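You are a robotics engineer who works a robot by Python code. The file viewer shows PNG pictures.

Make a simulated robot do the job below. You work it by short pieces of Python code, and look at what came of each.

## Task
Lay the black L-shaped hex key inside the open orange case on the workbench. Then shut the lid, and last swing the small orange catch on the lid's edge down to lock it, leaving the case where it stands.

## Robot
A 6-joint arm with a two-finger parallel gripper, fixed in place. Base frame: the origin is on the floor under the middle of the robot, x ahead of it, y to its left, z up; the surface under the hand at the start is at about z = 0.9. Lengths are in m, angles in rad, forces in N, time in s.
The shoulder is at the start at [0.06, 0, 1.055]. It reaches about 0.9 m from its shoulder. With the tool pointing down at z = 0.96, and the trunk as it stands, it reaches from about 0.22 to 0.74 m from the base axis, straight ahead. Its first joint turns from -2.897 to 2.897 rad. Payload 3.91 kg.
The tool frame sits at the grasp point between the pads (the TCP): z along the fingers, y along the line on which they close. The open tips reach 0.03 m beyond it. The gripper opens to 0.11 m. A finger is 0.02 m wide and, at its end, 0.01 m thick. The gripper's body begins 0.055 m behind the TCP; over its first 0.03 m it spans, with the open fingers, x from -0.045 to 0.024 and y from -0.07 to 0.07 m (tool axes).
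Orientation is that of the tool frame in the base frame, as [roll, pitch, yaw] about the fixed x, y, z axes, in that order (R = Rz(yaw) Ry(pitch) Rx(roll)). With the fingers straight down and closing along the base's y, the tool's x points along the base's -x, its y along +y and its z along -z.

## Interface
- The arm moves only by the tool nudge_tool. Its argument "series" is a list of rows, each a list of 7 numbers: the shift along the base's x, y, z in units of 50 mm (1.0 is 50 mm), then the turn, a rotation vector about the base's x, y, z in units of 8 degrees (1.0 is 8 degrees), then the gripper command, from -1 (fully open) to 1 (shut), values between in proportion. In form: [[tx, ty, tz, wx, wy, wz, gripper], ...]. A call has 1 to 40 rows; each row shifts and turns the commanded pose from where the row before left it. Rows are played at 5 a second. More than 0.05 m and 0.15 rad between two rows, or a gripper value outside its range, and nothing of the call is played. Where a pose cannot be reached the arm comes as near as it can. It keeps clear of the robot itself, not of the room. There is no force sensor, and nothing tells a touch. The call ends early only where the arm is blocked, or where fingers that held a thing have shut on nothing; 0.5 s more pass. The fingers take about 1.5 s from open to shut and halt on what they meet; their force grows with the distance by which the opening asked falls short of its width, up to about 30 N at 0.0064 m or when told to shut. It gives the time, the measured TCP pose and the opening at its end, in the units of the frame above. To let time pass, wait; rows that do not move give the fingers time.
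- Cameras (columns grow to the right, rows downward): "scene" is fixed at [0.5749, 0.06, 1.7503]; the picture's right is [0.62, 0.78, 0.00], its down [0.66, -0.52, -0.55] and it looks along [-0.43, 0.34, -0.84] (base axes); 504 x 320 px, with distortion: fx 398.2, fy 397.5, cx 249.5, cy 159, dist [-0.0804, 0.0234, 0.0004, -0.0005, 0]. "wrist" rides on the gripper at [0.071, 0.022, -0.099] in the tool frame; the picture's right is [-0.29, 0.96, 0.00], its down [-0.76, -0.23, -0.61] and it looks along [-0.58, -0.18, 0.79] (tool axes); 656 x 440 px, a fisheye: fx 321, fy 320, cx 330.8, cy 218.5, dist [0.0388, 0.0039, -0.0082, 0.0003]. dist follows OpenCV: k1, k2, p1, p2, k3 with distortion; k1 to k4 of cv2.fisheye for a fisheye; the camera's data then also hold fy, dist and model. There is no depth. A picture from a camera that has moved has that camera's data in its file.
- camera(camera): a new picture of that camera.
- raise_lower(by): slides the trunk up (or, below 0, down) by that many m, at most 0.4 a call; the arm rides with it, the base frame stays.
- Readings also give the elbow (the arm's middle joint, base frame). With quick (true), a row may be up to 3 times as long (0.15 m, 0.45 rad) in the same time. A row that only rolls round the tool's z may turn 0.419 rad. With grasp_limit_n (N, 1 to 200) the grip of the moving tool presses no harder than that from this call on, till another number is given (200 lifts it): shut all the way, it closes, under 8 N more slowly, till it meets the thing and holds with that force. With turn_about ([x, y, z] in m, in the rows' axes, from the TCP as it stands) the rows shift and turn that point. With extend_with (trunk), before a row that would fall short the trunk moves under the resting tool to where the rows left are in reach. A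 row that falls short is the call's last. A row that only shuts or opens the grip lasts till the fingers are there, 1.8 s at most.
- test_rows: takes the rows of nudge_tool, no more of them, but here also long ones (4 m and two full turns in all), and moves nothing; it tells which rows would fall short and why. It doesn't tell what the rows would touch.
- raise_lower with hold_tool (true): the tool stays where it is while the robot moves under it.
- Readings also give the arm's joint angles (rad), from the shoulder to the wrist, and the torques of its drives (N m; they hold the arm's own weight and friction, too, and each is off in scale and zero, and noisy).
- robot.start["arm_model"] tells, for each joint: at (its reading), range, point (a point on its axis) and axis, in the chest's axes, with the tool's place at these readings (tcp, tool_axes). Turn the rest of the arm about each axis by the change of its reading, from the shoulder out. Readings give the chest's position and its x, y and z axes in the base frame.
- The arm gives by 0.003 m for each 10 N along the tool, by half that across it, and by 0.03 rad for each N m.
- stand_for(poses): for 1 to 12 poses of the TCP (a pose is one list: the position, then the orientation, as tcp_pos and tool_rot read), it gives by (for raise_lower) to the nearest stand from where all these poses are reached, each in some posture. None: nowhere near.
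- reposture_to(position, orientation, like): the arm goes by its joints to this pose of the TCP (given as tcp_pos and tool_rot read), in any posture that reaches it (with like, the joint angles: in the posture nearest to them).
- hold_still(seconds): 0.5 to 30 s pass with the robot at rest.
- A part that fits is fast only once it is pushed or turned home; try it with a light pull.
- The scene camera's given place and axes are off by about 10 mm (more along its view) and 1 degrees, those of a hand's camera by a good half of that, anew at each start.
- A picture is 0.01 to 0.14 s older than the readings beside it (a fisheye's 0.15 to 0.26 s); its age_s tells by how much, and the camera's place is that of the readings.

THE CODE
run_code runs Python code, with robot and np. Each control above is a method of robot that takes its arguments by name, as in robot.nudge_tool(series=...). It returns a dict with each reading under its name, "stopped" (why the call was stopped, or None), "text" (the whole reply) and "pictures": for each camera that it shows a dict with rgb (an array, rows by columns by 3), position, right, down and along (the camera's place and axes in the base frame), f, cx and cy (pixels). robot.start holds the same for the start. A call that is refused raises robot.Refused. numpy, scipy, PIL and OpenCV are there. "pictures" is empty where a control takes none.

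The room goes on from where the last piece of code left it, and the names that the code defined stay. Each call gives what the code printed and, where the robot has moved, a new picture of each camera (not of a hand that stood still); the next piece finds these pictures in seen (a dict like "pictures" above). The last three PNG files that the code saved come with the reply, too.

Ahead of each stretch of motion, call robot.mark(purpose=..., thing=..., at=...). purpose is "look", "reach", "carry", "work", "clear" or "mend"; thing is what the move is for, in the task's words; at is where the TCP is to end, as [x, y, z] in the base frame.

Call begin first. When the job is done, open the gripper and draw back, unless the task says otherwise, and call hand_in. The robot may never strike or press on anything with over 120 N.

Request:
begin()

```text
The code runs in /workdir/runs/start0.
time_s: 0.0
tcp_pos: [0.2323, 0.3254, 1.2173]
tool_rot: [-3.14, 0.0, -3.141]
finger_gap: 0.1098
joint angles: [-1.082, 0.161, 0.0, 1.311, 0.0, 1.67, 1.084]
joint torques: [-0.06, -10.15, 0.23, -7.71, 0.22, 0.06, -0.05]
elbow: [0.0717, 0.0239, 1.4177]
trunk travel left (down, up): [-0.495, 0.095]
chest position: [0.0003, 0.0012, 1.0549]
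chest axes: [[1.0, -0.0002, 0.0], [0.0002, 1.0, -0.001], [0.0, 0.001, 1.0]]
at 0 s; pictures: scene, wrist
```

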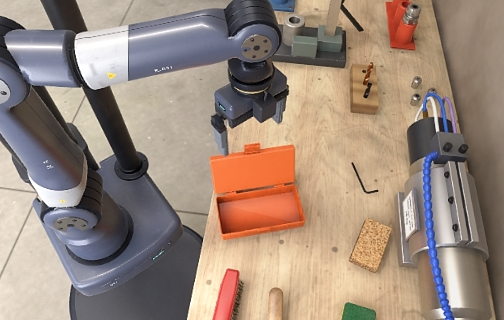

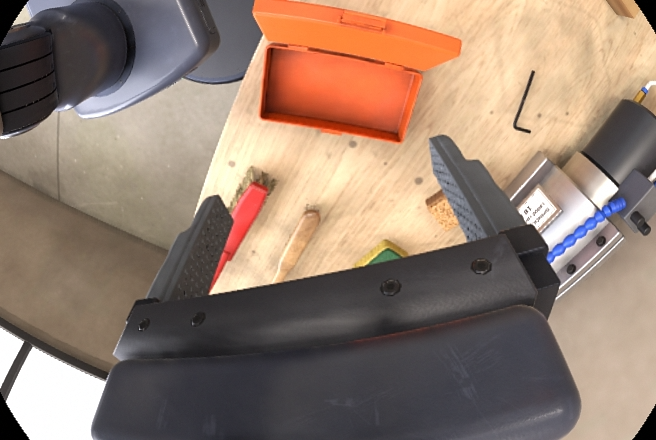

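```python
import cv2, os
from PIL import Image
s=robot.start
for k,v in s.items():
    if k!='pictures': print(k,v)
for c,p in s['pictures'].items():
    print(c,{k:v for k,v in p.items() if k!='rgb'})
def crop(p,box,sc,name):
    im=Image.fromarray(p['rgb']).crop(box)
    im=im.resize((int(im.width*sc),int(im.height*sc)),Image.BICUBIC); im.save(name)
crop(s['pictures']['scene'],(190,110,410,290),5,'a.png')
crop(s['pictures']['wrist'],(230,0,560,180),4,'b.png')
crop(s['pictures']['scene'],(0,0,504,320),2.6,'c.png')
```

```text
stopped None
text time_s: 0.0
tcp_pos: [0.2323, 0.3254, 1.2173]
tool_rot: [-3.14, 0.0, -3.141]
finger_gap: 0.1098
joint angles: [-1.082, 0.161, 0.0, 1.311, 0.0, 1.67, 1.084]
joint torques: [-0.06, -10.15, 0.23, -7.71, 0.22, 0.06, -0.05]
elbow: [0.0717, 0.0239, 1.4177]
trunk travel left (down, up): [-0.495, 0.095]
chest position: [0.0003, 0.0012, 1.0549]
chest axes: [[1.0, -0.0002, 0.0], [0.0002, 1.0, -0.001], [0.0, 0.001, 1.0]]
time_s 0.0
tcp_pos [0.2323, 0.3254, 1.2173]
tool_rot [-3.14, 0.0, -3.141]
finger_gap 0.1098
joint angles [-1.082, 0.161, 0.0, 1.311, 0.0, 1.67, 1.084]
joint torques [-0.06, -10.15, 0.23, -7.71, 0.22, 0.06, -0.05]
elbow [0.0717, 0.0239, 1.4177]
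trunk travel left (down, up) [-0.495, 0.095]
chest position [0.0003, 0.0012, 1.0549]
chest axes [[1.0, -0.0002, 0.0], [0.0002, 1.0, -0.001], [0.0, 0.001, 1.0]]
arm_model {'at': [-1.08298, 0.16022, 0.0, 1.31039, -0.00017, 1.67098, 1.08315], 'range': [[-2.86234, 2.86234], [-1.46608, 2.05949], [0.0, 0.0], [0.03491, 2.6529], [-2.86234, 2.86234], [-2.00713, 2.00713], [-3.00197, 3.00197]], 'point': [[0.06, -0.0009, -0.1655], [0.06, -0.0011, 0.0002], [0.0682, 0.0142, 0.108], [0.0733, 0.0237, 0.3643], [0.1249, 0.1209, 0.3453], [0.2314, 0.3217, 0.3684], [0.2314, 0.3217, 0.2984]], 'axis': [[0.0, 0.001, -1.0], [-0.8833, 0.4687, 0.0005], [0.0, 0.0, 0.0], [-0.8833, 0.4687, 0.0005], [0.4664, 0.8788, 0.1009], [-0.8833, 0.4687, 0.0004], [0.0001, 0.0009, -1.0]], 'slides': [False, False, False, False, False, False, False], 'tcp': [0.2314, 0.3218, 0.1634], 'tool_axes': [[-1.0, 0.0002, -0.0001], [0.0002, 1.0, 0.0009], [0.0001, 0.0009, -1.0]]}
scene {'position': array([0.5749, 0.06  , 1.7503]), 'right': array([0.6206, 0.7841, 0.    ]), 'down': array([ 0.6561, -0.5194, -0.5475]), 'along': array([-0.4293,  0.3398, -0.8368]), 'f': 398.2, 'cx': 249.5, 'cy': 159.0, 'fy': 397.5, 'dist': array([-0.0804,  0.0234,  0.0004, -0.0005,  0.    ]), 'model': 'radial', 'age_s': 0.079}
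wrist {'position': array([0.16  , 0.3463, 1.3161]), 'right': array([ 0.2914,  0.9566, -0.0025]), 'down': array([ 0.7599, -0.2299,  0.6081]), 'along': array([ 0.5811, -0.179 , -0.7939]), 'f': 321.0, 'cx': 330.8, 'cy': 218.5, 'fy': 320.0, 'dist': array([ 0.0388,  0.0039, -0.0082,  0.0003]), 'model': 'fisheye', 'age_s': 0.178}
at 0 s; pictures: a.png, b.png, c.png
```

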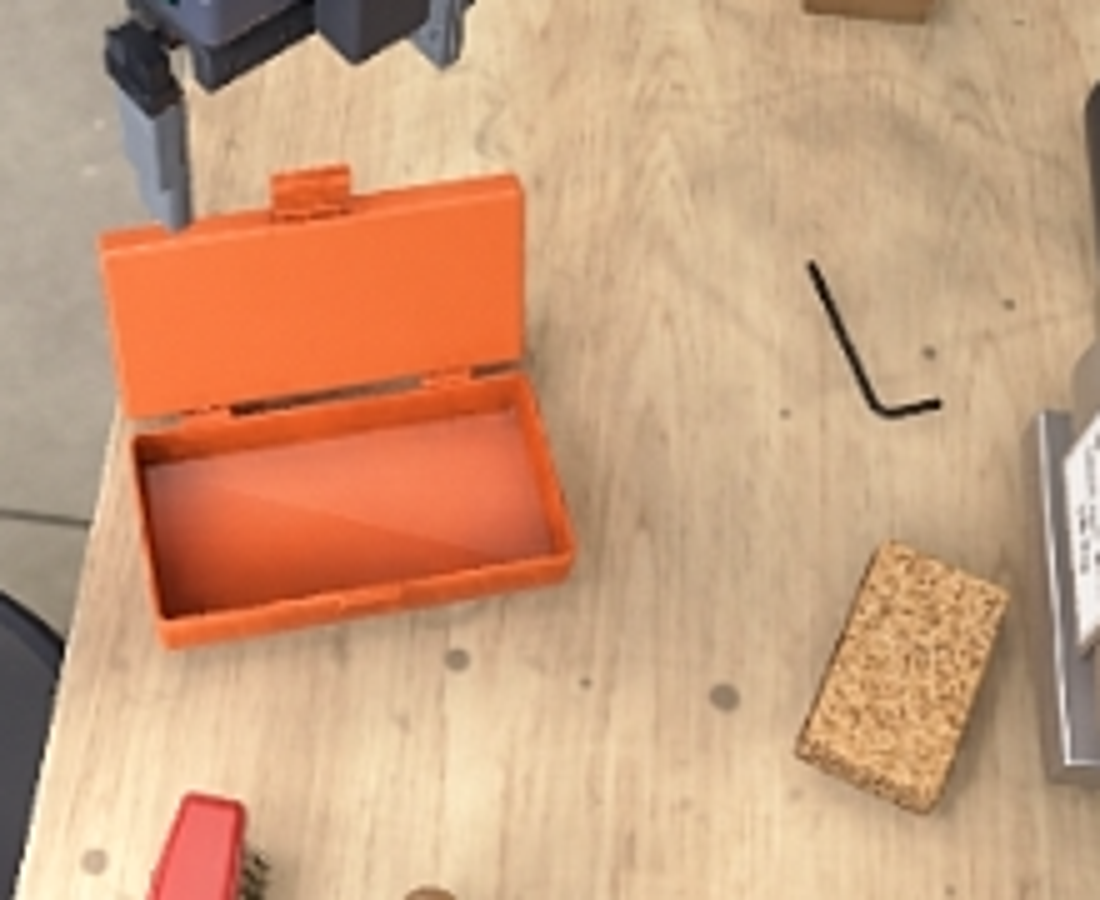

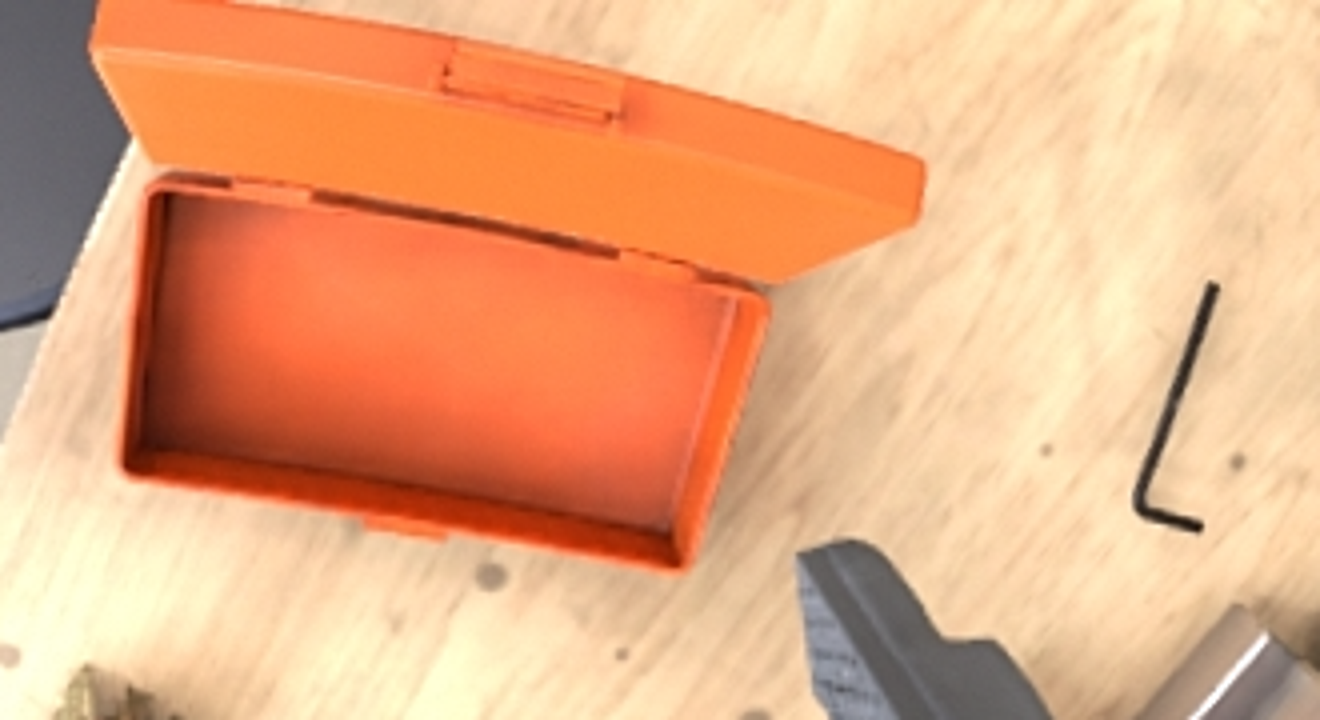

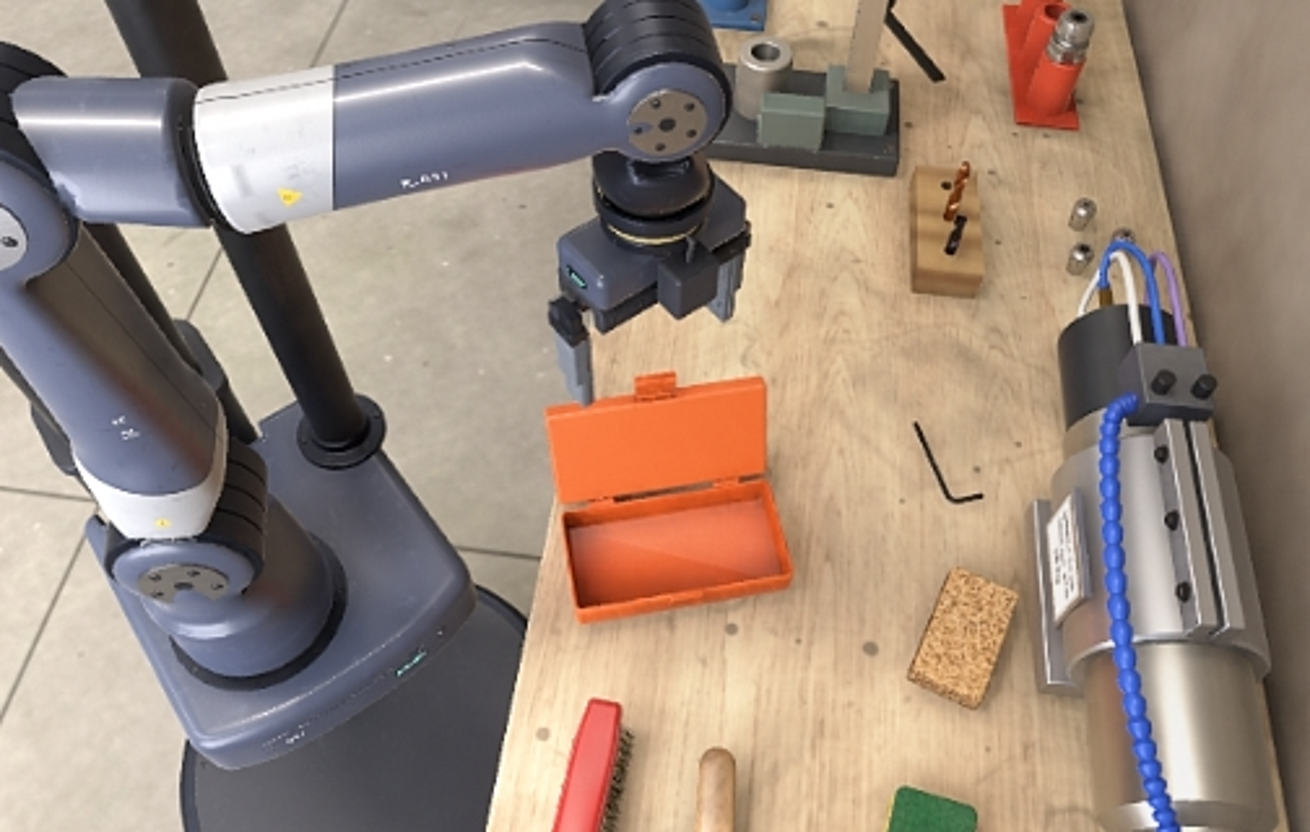

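```python
from scipy.spatial.transform import Rotation as Rot
from scipy.optimize import least_squares
np.set_printoptions(precision=4,suppress=True)
def KD(p): return np.array([[p['f'],0,p['cx']],[0,p['fy'],p['cy']],[0,0,1.]]),np.array(p['dist'],float)
def Rc(p):
    M=np.array([p['right'],p['down'],p['along']]).T
    u,_,v=np.linalg.svd(M); return u@v
def ray(p,uv):
    K,D=KD(p); a=np.array(uv,float).reshape(1,1,2)
    n=(cv2.fisheye.undistortPoints(a,K,D) if p['model']=='fisheye' else cv2.undistortPoints(a,K,D)).ravel()
    d=Rc(p)@np.array([n[0],n[1],1]); return np.array(p['position']),d/np.linalg.norm(d)
def proj(p,X):
    K,D=KD(p); X=np.atleast_2d(np.array(X,float)); Y=((X-p['position'])@Rc(p)).reshape(-1,1,3)
    z=np.zeros(3)
    return (cv2.fisheye.projectPoints(Y,z,z,K,D)[0] if p['model']=='fisheye' else cv2.projectPoints(Y,z,z,K,D)[0]).reshape(-1,2)
def onz(p,uv,z):
    o,d=ray(p,uv); return o+d*(z-o[2])/d[2]
def tri(obs):
    A=np.zeros((3,3));b=np.zeros(3);rs=[]
    for p,uv in obs:
        o,d=ray(p,uv);M=np.eye(3)-np.outer(d,d);A+=M;b+=M@o;rs.append((o,M))
    X=np.linalg.solve(A,b); return X,[round(float(np.linalg.norm(M@(X-o))),4) for o,M in rs]
S0=s['pictures']['scene'];W0=s['pictures']['wrist']
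def un(uv,box,sc): return ((uv[0]+.5)/sc-.5+box[0],(uv[1]+.5)/sc-.5+box[1])
sa=lambda u,v:un((u,v),(190,110),5); wb=lambda u,v:un((u,v),(230,0),4)
pts={'key_long':(sa(811,262),wb(1214,284)),'key_corner':(sa(882,413),wb(1138,511)),'key_short':(sa(941,404),wb(1203,527)),
'knot1':(sa(457,659),wb(490,576)),'knot2':(sa(586,683),wb(621,654)),'knot3':(sa(929,353),wb(1238,461)),'knot4':(sa(785,413),wb(1046,450)),
'rimBL':(sa(131,436),wb(148,180)),'rimBR':(sa(527,371),wb(770,295)),'rimFR':(sa(575,553),wb(690,574)),'rimFL':(sa(162,626),wb(120,474)),
'lidL':(sa(101,252),wb(92,50)),'lidR':(sa(523,192),wb(918,220)),'lidRo':(sa(519,175),wb(925,158)),
'catchL':(sa(273,173),wb(447,60)),'catchR':(sa(348,165),wb(620,92))}
for k,(a,b) in pts.items(): print(k,*tri([(S0,a),(W0,b)]), onz(S0,a,.9),onz(W0,b,.9))
crop(S0,(230,135,275,165),20,'a.png')
crop(W0,(325,0,405,50),14,'b.png')
crop(S0,(205,135,315,250),9,'c.png')
```

```text
key_long [0.3031 0.6117 0.8834] [0.0028, 0.0028] [0.308  0.6044 0.9   ] [0.297  0.5984 0.9   ]
key_corner [0.3879 0.5733 0.8862] [0.0025, 0.0025] [0.3908 0.5678 0.9   ] [0.3797 0.5633 0.9   ]
key_short [0.4023 0.6039 0.8826] [0.0012, 0.0012] [0.4057 0.5945 0.9   ] [0.3922 0.5922 0.9   ]
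knot1 [0.3528 0.3226 0.8896] [0.0039, 0.0039] [0.3571 0.323  0.9   ] [0.3461 0.3199 0.9   ]
knot2 [0.3982 0.3616 0.8877] [0.0036, 0.0036] [0.4019 0.3608 0.9   ] [0.3895 0.358  0.9   ]
knot3 [0.378  0.6226 0.8799] [0.0018, 0.0018] [0.3824 0.6116 0.9   ] [0.3674 0.6078 0.9   ]
knot4 [0.3566 0.5368 0.8827] [0.0029, 0.0029] [0.361  0.5305 0.9   ] [0.3478 0.5263 0.9   ]
rimBL [0.1824 0.2646 0.9253] [0.0045, 0.0045] [0.1737 0.2742 0.9   ] [0.1807 0.2557 0.9   ]
rimBR [0.2697 0.4357 0.9157] [0.0047, 0.0047] [0.2652 0.4476 0.9   ] [0.272  0.4345 0.9   ]
rimFR [0.3562 0.3893 0.9198] [0.0028, 0.0028] [0.3518 0.4    0.9   ] [0.3646 0.3888 0.9   ]
rimFL [0.2673 0.2206 0.9226] [0.0041, 0.0041] [0.2617 0.2281 0.9   ] [0.2708 0.2099 0.9   ]
lidL [0.1456 0.2838 1.0211] [0.0041, 0.0041] [0.0782 0.324  0.9   ] [0.1356 0.2539 0.9   ]
lidR [0.2333 0.4555 1.0079] [0.0038, 0.0038] [0.184  0.5177 0.9   ] [0.2572 0.4885 0.9   ]
lidRo [0.2206 0.4643 0.9985] [0.0049, 0.0049] [0.1746 0.5234 0.9   ] [0.2373 0.4942 0.9   ]
catchL [0.1723 0.3564 1.0446] [0.006, 0.006] [0.0937 0.4232 0.9   ] [0.1737 0.3543 0.9   ]
catchR [0.187  0.3881 1.0379] [0.005, 0.005] [0.1141 0.4572 0.9   ] [0.1968 0.4021 0.9   ]
at 0 s; pictures: a.png, b.png, c.png
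```

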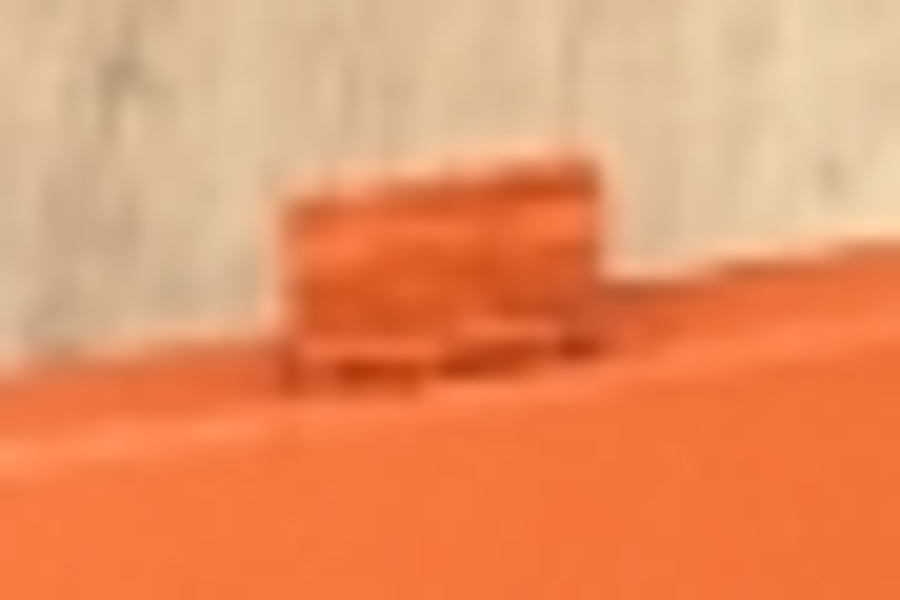

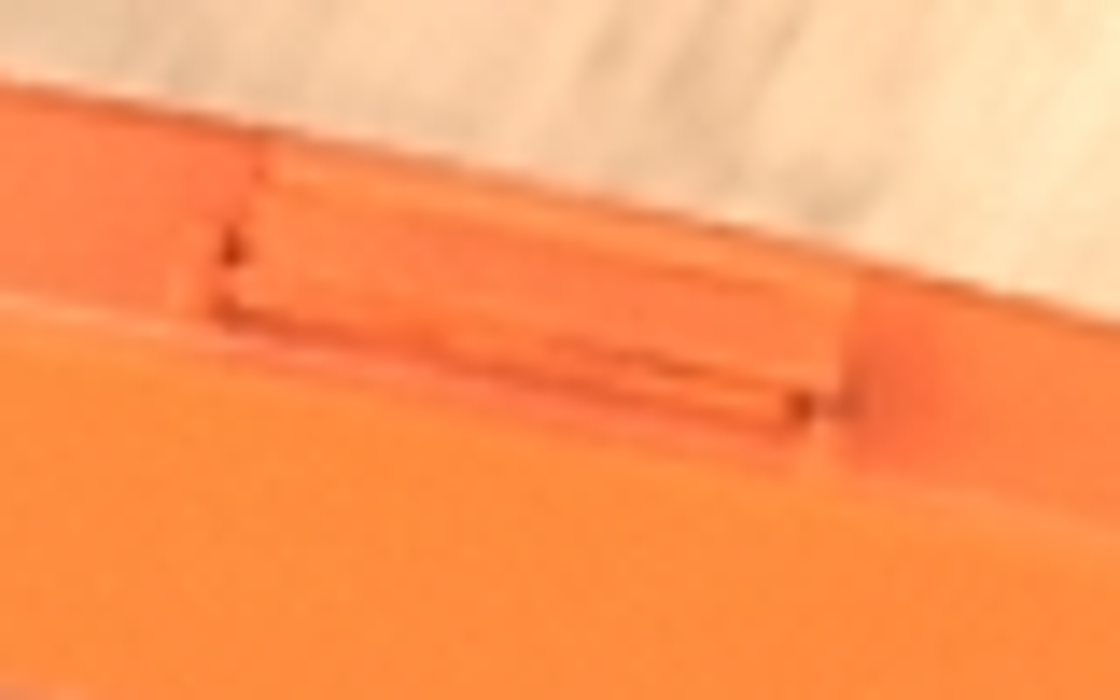

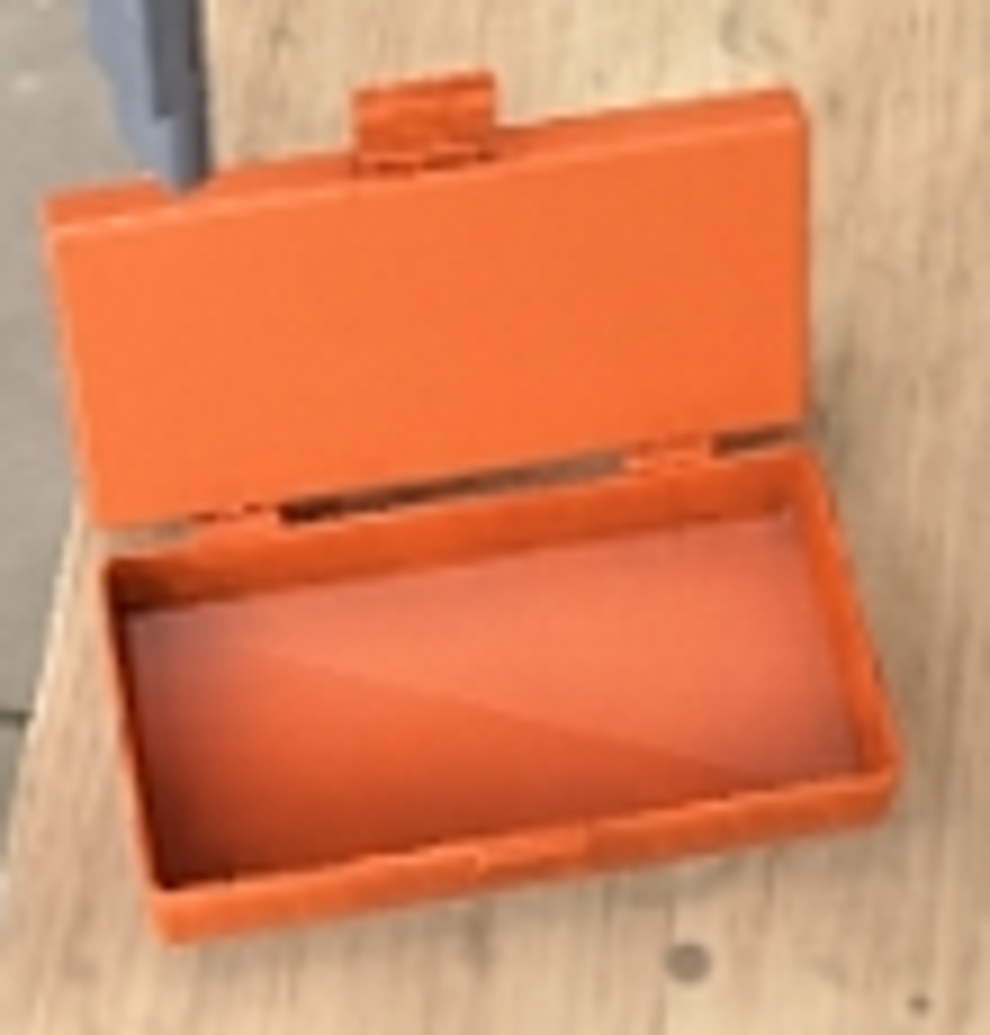

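```python
from scipy.interpolate import PchipInterpolator
R_DOWN=Rot.from_matrix(np.diag([-1.,1,-1]))
def Ryaw(deg): return Rot.from_euler('z',deg,degrees=True)*R_DOWN
def g_of(gap): return float(np.clip(1-2*gap/0.11,-1,1))
cur={'p':np.array(s['tcp_pos']),'R':Rot.from_euler('xyz',s['tool_rot']),'g':-1.0}
log=[dict(r=s,W=W0,S=S0)]
def rows_from(poses):
    rows=[];p,R=cur['p'],cur['R']
    for q,Q,g in poses:
        rows.append([*((q-p)/0.05),*((Q*R.inv()).as_rotvec()/np.radians(8)),g]);p,R=q,Q
    return [[float(x) for x in r] for r in rows]
def path(wps,n,ease=True):
    # wps: (pos,Rot,grip); smooth curve from the commanded pose, n rows
    P=np.array([cur['p']]+[np.array(w[0],float) for w in wps])
    V=np.array([np.zeros(3)]+[(w[1]*cur['R'].inv()).as_rotvec() for w in wps])
    G=np.array([cur['g']]+[w[2] for w in wps])
    d=np.maximum(np.linalg.norm(np.diff(P,axis=0),axis=1),np.linalg.norm(np.diff(V,axis=0),axis=1)/3)+1e-6
    t=np.r_[0,np.cumsum(d)];t/=t[-1]
    f=PchipInterpolator(t,np.c_[P,V,G])
    k=np.arange(n)+.5; w=np.minimum(1,np.minimum(k,n-k)/2.2+.1) if ease else np.ones(n)
    u=np.cumsum(w)/w.sum()
    return [(x[:3],Rot.from_rotvec(x[3:6])*cur['R'],float(np.clip(x[6],-1,1))) for x in f(u)]
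def play(poses,**kw):
    r=robot.nudge_tool(series=rows_from(poses),**kw)
    cur['p'],cur['R'],cur['g']=poses[-1]
    print(r['text']); print('stopped',r['stopped'],'cmd',cur['p'],'err',np.array(r['tcp_pos'])-cur['p'],(Rot.from_euler('xyz',r['tool_rot'])*cur['R'].inv()).as_rotvec())
    return r
def snap(r):
    W=robot.camera(camera='wrist')['pictures']['wrist'];S=robot.camera(camera='scene')['pictures']['scene']
    log.append(dict(r=r,W=W,S=S)); return W,S
for nm,uv in dict(plate1=(398,193),plate2=(401,265),cork=(367,218),cork2=(392,228),block=(352,112),block2=(376,114)).items(): print(nm,onz(S0,uv,.91))
P1=path([((0.352,0.579,1.03),Ryaw(-23.5),g_of(0.04))],11)
print(robot.test_rows(series=rows_from(P1+[(np.array([0.352,0.579,0.92]),Ryaw(-23.5),g_of(.04))]))['text'])
print(np.array(rows_from(P1)))
```

```text
plate1 [0.4435 0.6215 0.91  ]
plate2 [0.5654 0.4886 0.91  ]
cork [0.4411 0.5132 0.91  ]
cork2 [0.4948 0.5398 0.91  ]
block [0.1975 0.7187 0.91  ]
block2 [0.2436 0.7662 0.91  ]
every row is in reach
[[ 0.085   0.1801 -0.133   0.0004 -0.0001 -0.1044 -0.9548]
 [ 0.203   0.4302 -0.3177  0.001  -0.0002 -0.2495 -0.8469]
 [ 0.2597  0.5502 -0.4064  0.0012 -0.0003 -0.3191 -0.7088]
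 [ 0.2597  0.5502 -0.4064  0.0012 -0.0003 -0.3191 -0.5707]
 [ 0.2597  0.5502 -0.4064  0.0012 -0.0003 -0.3191 -0.4327]
 [ 0.2597  0.5502 -0.4064  0.0012 -0.0003 -0.3191 -0.2946]
 [ 0.2597  0.5502 -0.4064  0.0012 -0.0003 -0.3191 -0.1565]
 [ 0.2597  0.5502 -0.4064  0.0012 -0.0003 -0.3191 -0.0185]
 [ 0.2597  0.5502 -0.4064  0.0012 -0.0003 -0.3191  0.1196]
 [ 0.203   0.4302 -0.3177  0.001  -0.0002 -0.2495  0.2275]
 [ 0.085   0.1801 -0.133   0.0004 -0.0001 -0.1044  0.2727]]
at 0 s; pictures: scene, wrist
```

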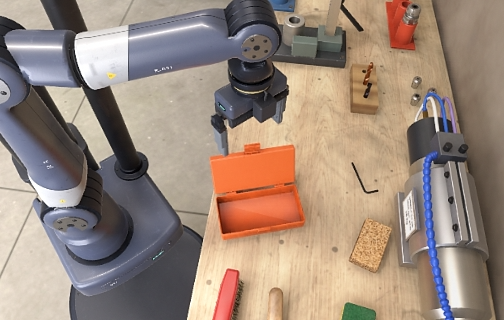

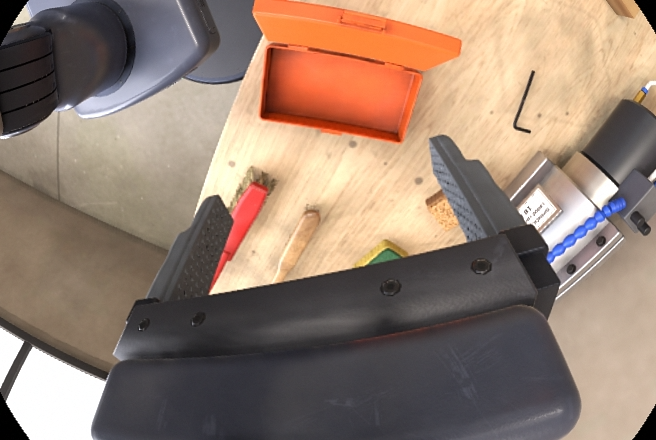

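```python
robot.mark(purpose='reach',thing='black L-shaped hex key',at=[0.352,0.579,0.93])
r=play(path([((0.352,0.579,1.01),Ryaw(-23.5),g_of(0.035))],11))
W1,S1=snap(r)
crop(W1,(0,0,656,440),2,'a.png');crop(S1,(280,60,460,240),5,'b.png')
```

```text
time_s: 3.5
tcp_pos: [0.3513, 0.5784, 1.0119]
tool_rot: [-3.141, 0.001, 2.732]
finger_gap: 0.0348
joint angles: [-1.105, 1.093, 0.0, 0.483, 0.0, 1.566, 1.513]
joint torques: [-0.09, -24.69, 0.11, -7.71, 0.2, 0.05, -0.12]
elbow: [0.1977, 0.2755, 1.2508]
joints allow a turn about the tool's z of: [1.396, -4.538]
trunk travel left (down, up): [-0.495, 0.095]
chest position: [0.0001, 0.0027, 1.0548]
chest axes: [[1.0, 0.0, -0.0004], [0.0, 1.0, -0.0018], [0.0004, 0.0018, 1.0]]
stopped None cmd [0.352 0.579 1.01 ] err [-0.0007 -0.0006  0.0019] [-0.0009 -0.0007  0.0006]
at 4 s; pictures: scene, wrist, a.png, b.png
```

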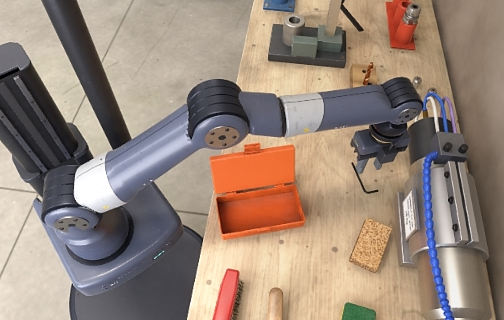

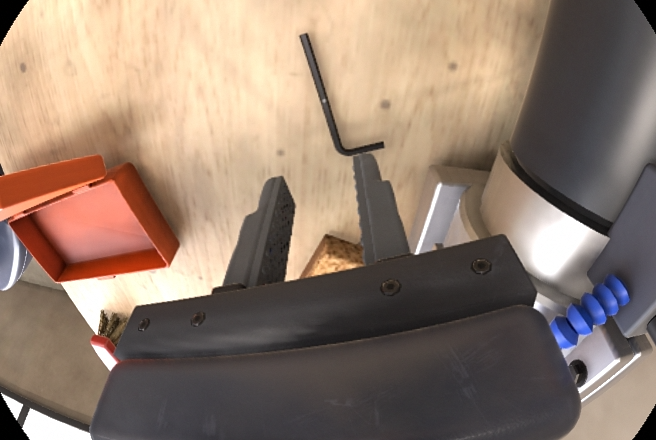

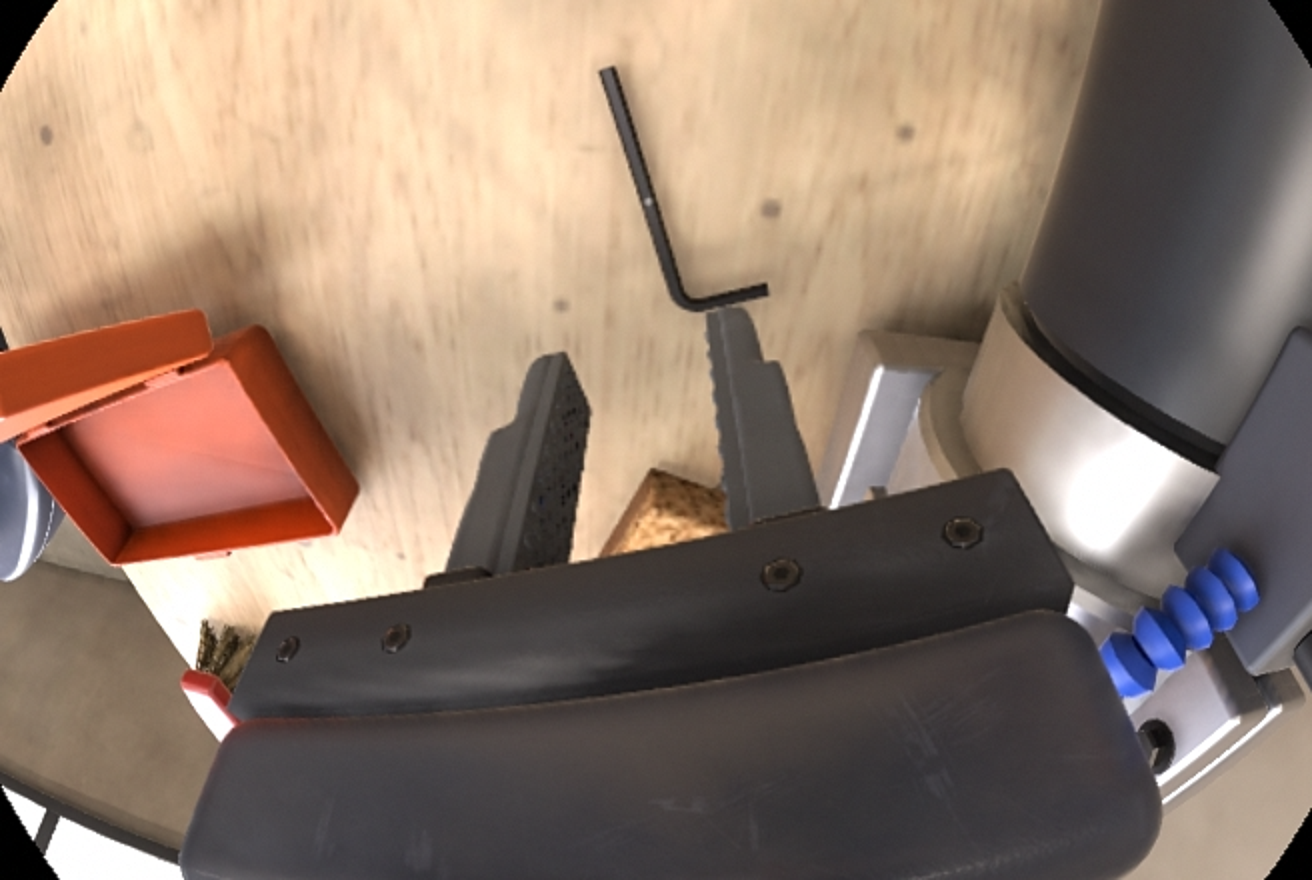

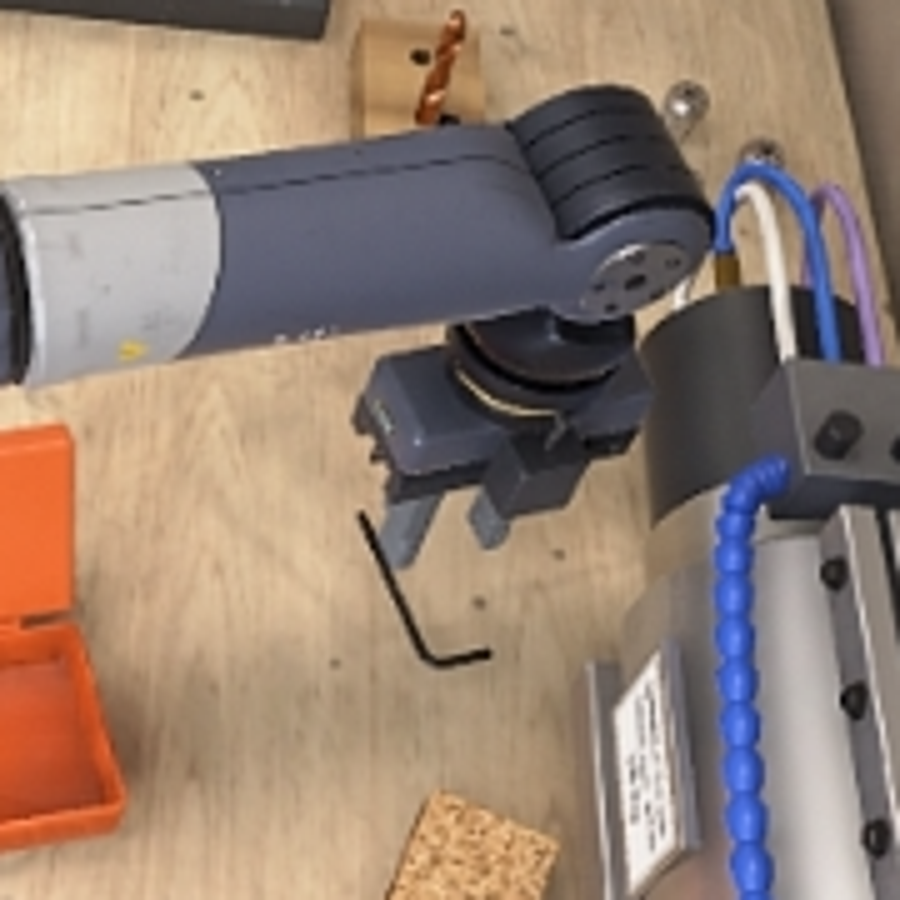

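```python
crop(W1,(240,20,470,220),5,'a.png')
a=Image.fromarray(W0['rgb']).crop((170,180,250,260)).resize((640,640),Image.BICUBIC);b=Image.fromarray(W0['rgb']).crop((410,120,490,200)).resize((640,640),Image.BICUBIC)
Image.fromarray(np.hstack([a,b])).save('b.png')
crop(W1,(0,140,200,300),6,'c.png')
def pose(r): return np.array(r['tcp_pos']),Rot.from_euler('xyz',r['tool_rot'])
for L in log:
    p,R=pose(L['r']);g=L['r']['finger_gap']/2
    print(proj(L['W'],p+R.apply([[.01,-g,.03],[-.01,-g,.03],[.01,g,.03],[-.01,g,.03]])))
    print(R.inv().apply(L['W']['position']-p))
```

```text
[[220.7891 191.2032]
 [238.4606 221.8076]
 [446.7076 130.3462]
 [451.1338 168.4985]]
[ 0.0723  0.0208 -0.0988]
[[289.1132 170.788 ]
 [303.6514 204.7276]
 [362.7004 150.8346]
 [372.7355 187.4037]]
[ 0.0724  0.0217 -0.0994]
at 4 s; pictures: a.png, b.png, c.png
```

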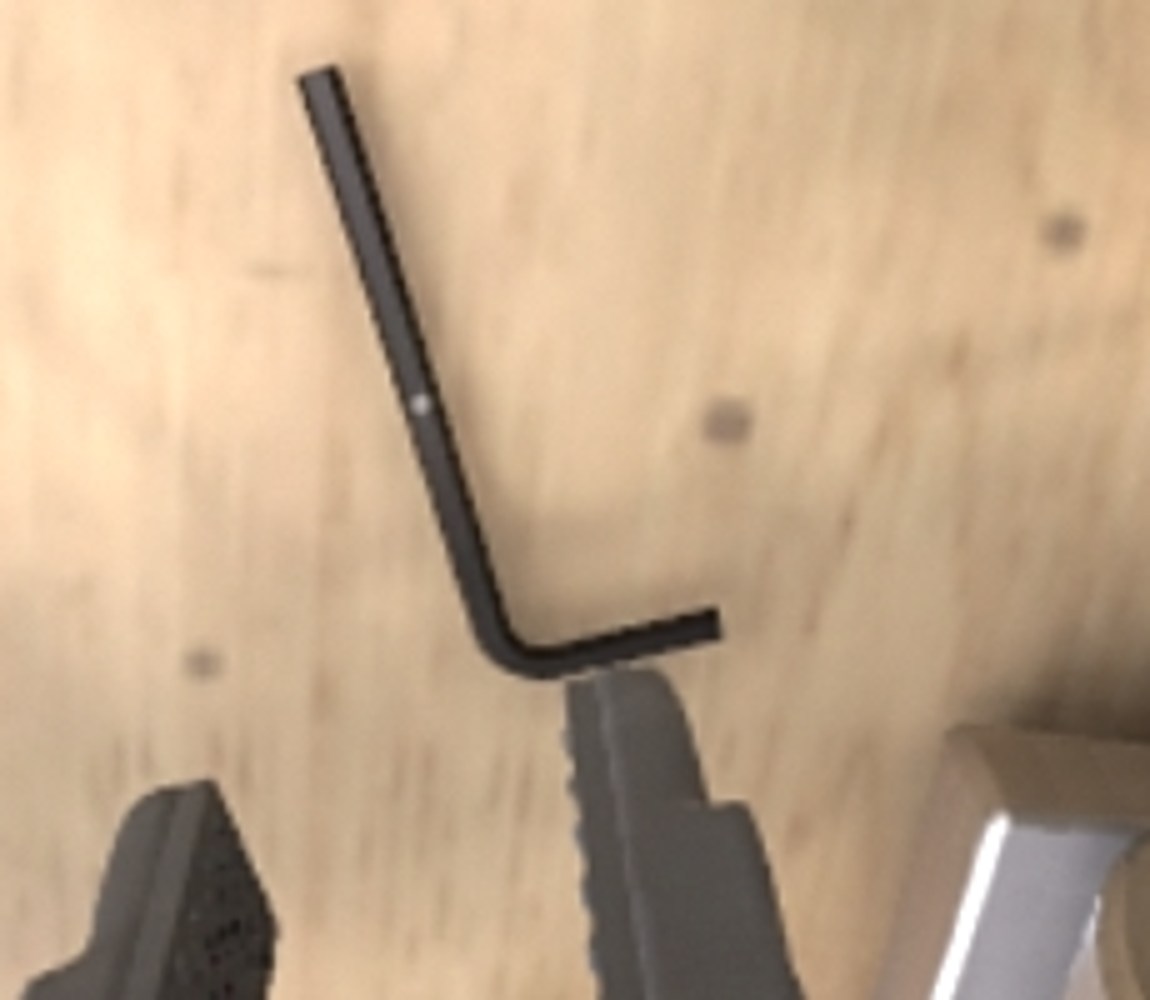

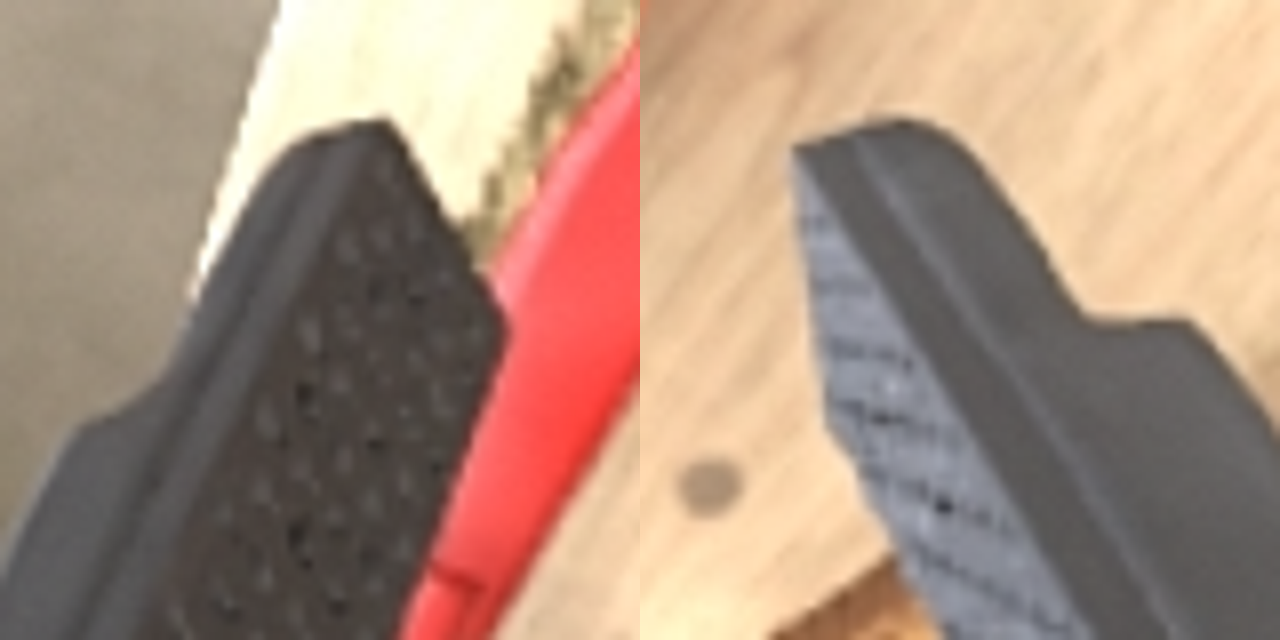

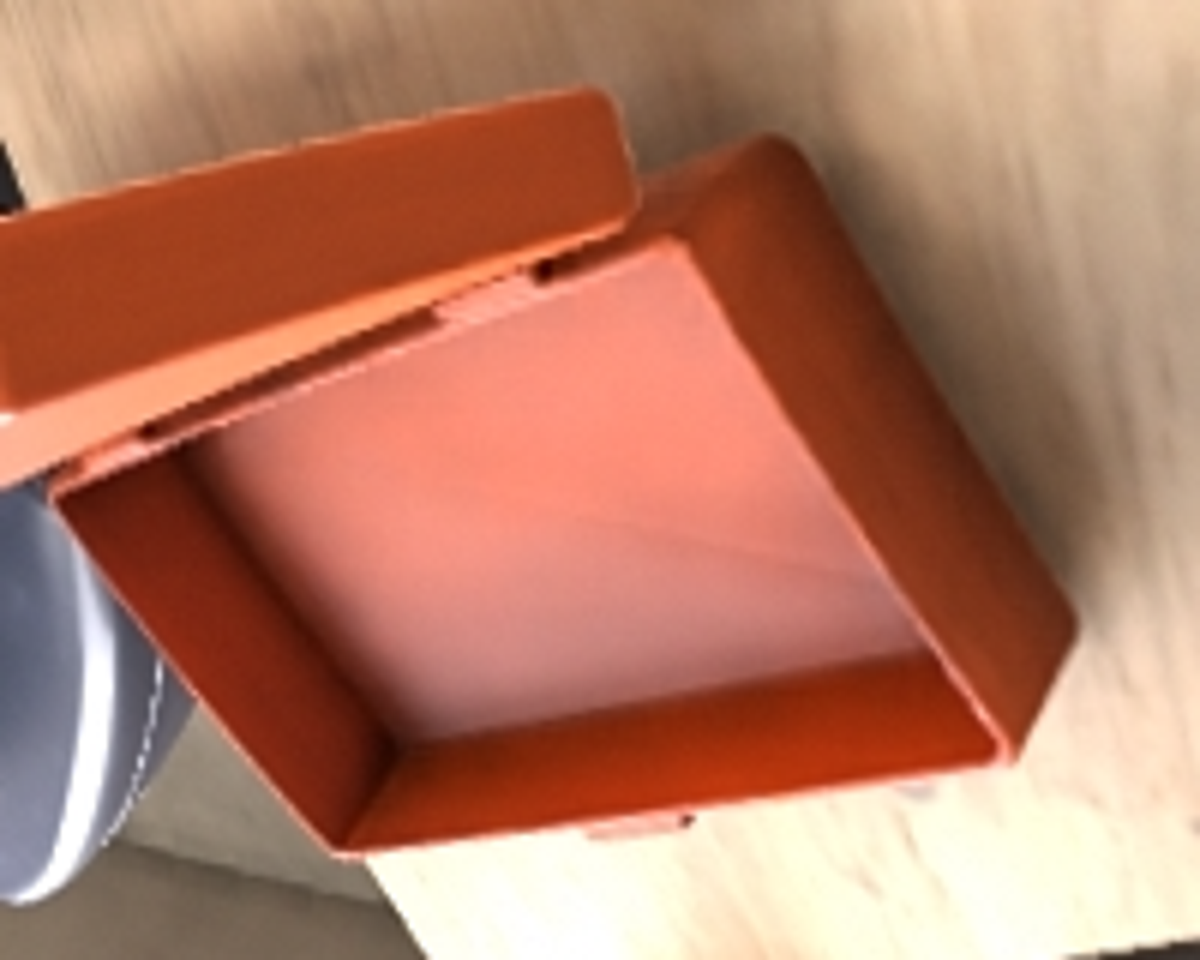

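```python
w1a=lambda u,v:un((u,v),(240,20),5); w1c=lambda u,v:un((u,v),(0,140),6); w1f=lambda u,v:un((u,v),(0,0),2)
def blob(p,uv,r=4):
    g=p['rgb'].astype(float).mean(2);u,v=uv
    for _ in range(4):
        P=cv2.getRectSubPix(g.astype(np.float32),(2*r+1,2*r+1),(float(u),float(v)))
        w=np.clip(np.percentile(P,60)-P,0,None)**2;yy,xx=np.mgrid[-r:r+1,-r:r+1]
        u+=(w*xx).sum()/w.sum();v+=(w*yy).sum()/w.sum()
    return (u,v)
# nominal mount
p,R=pose(log[1]['r']); 
MT=np.mean([pose(L['r'])[1].inv().apply(L['W']['position']-pose(L['r'])[0]) for L in log],0)
MR=Rot.from_matrix([pose(L['r'])[1].as_matrix().T@Rc(L['W']) for L in log]).mean()
for L in log: print((Rot.from_matrix(pose(L['r'])[1].as_matrix().T@Rc(L['W']))*MR.inv()).as_rotvec())
def adj(p,x):
    q=dict(p);M=Rc(p);q['position']=np.array(p['position'])+M@x[:3];M=M@Rot.from_rotvec(x[3:6]).as_matrix()
    q['right'],q['down'],q['along']=M.T;return q
WT=dict(W0);WT['position']=MT;WT['right'],WT['down'],WT['along']=MR.as_matrix().T
fing=[(1,-.1098/2,un((386,118),(170,180),8)),(-1,-.1098/2,un((511,325),(170,180),8)),(1,.1098/2,un((792-640,148),(410,120),8)),(-1,.1098/2,un((826-640,425),(410,120),8)),
(1,-.0348/2,w1a(213,779)),(-1,-.0348/2,w1a(277,925)),(1,.0348/2,w1a(565,683))]
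obs={k:{'S':a,0:b} for k,(a,b) in pts.items() if k not in('catchL','catchR','lidRo','key_corner')}
obs['key_long'][1]=w1a(316,71);obs['key_short'][1]=w1a(720,622);obs['knot3'][1]=w1a(728,421);obs['knot4'][1]=w1a(203,662)
obs['knot2'][1]=w1f(401,555)
obs['rimBL'][1]=w1c(48,490);obs['rimBR'][1]=w1c(682,235);obs['rimFR'][1]=w1c(1015,760);obs['rimFL'][1]=w1c(335,857)
obs['knot5']={'S':sa(1009,304),1:w1a(1063,231)}
obs['knot6']={1:w1f(46,134)}
for k in ('knot5','knot6'):
    X=onz(W1,obs[k][1],.9);print(k,X,proj(W0,X),proj(S0,X))
for k in obs:
    if k.startswith('knot'):
        for c in obs[k]:
            o=obs[k][c];obs[k][c]=blob(S0 if c=='S' else log[c]['W'],o,3 if c=='S' else 6 if c==1 else 4);print(k,c,np.round(o,1),np.round(obs[k][c],1))
crop(W0,(400,0,656,170),5,'a.png')
crop(S0,(190,60,430,220),5,'b.png')
```

```text
[ 0.0003 -0.0007  0.0006]
[-0.0003  0.0007 -0.0006]
knot5 [0.3713 0.666  0.9   ] [[569.2713 111.4093]] [[386.3528 165.762 ]]
knot6 [0.1303 0.4307 0.9   ] [[393.7102 -34.4309]] [[255.2211 151.7793]]
knot1 S [281.  241.4] [280.8 241.3]
knot1 0 [352.1 143.6] [352.4 143.3]
knot2 S [306.8 246.2] [306.5 245.2]
knot2 0 [384.9 163.1] [385.5 162.6]
knot2 1 [200.2 277.2] [200.1 276.4]
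knot3 S [375.4 180.2] [375.5 180.3]
knot3 0 [539.1 114.9] [538.9 115.2]
knot3 1 [385.2 103.8] [385.3 104.7]
knot4 S [346.6 192.2] [346.9 191.9]
knot4 0 [491.1 112.1] [491.3 112.1]
knot4 1 [280.2 152. ] [280.3 152.5]
knot5 S [391.4 170.4] [391.1 170.2]
knot5 1 [452.2  65.8] [452.3  66. ]
knot6 1 [22.8 66.8] [22.6 67.2]
at 4 s; pictures: a.png, b.png
```

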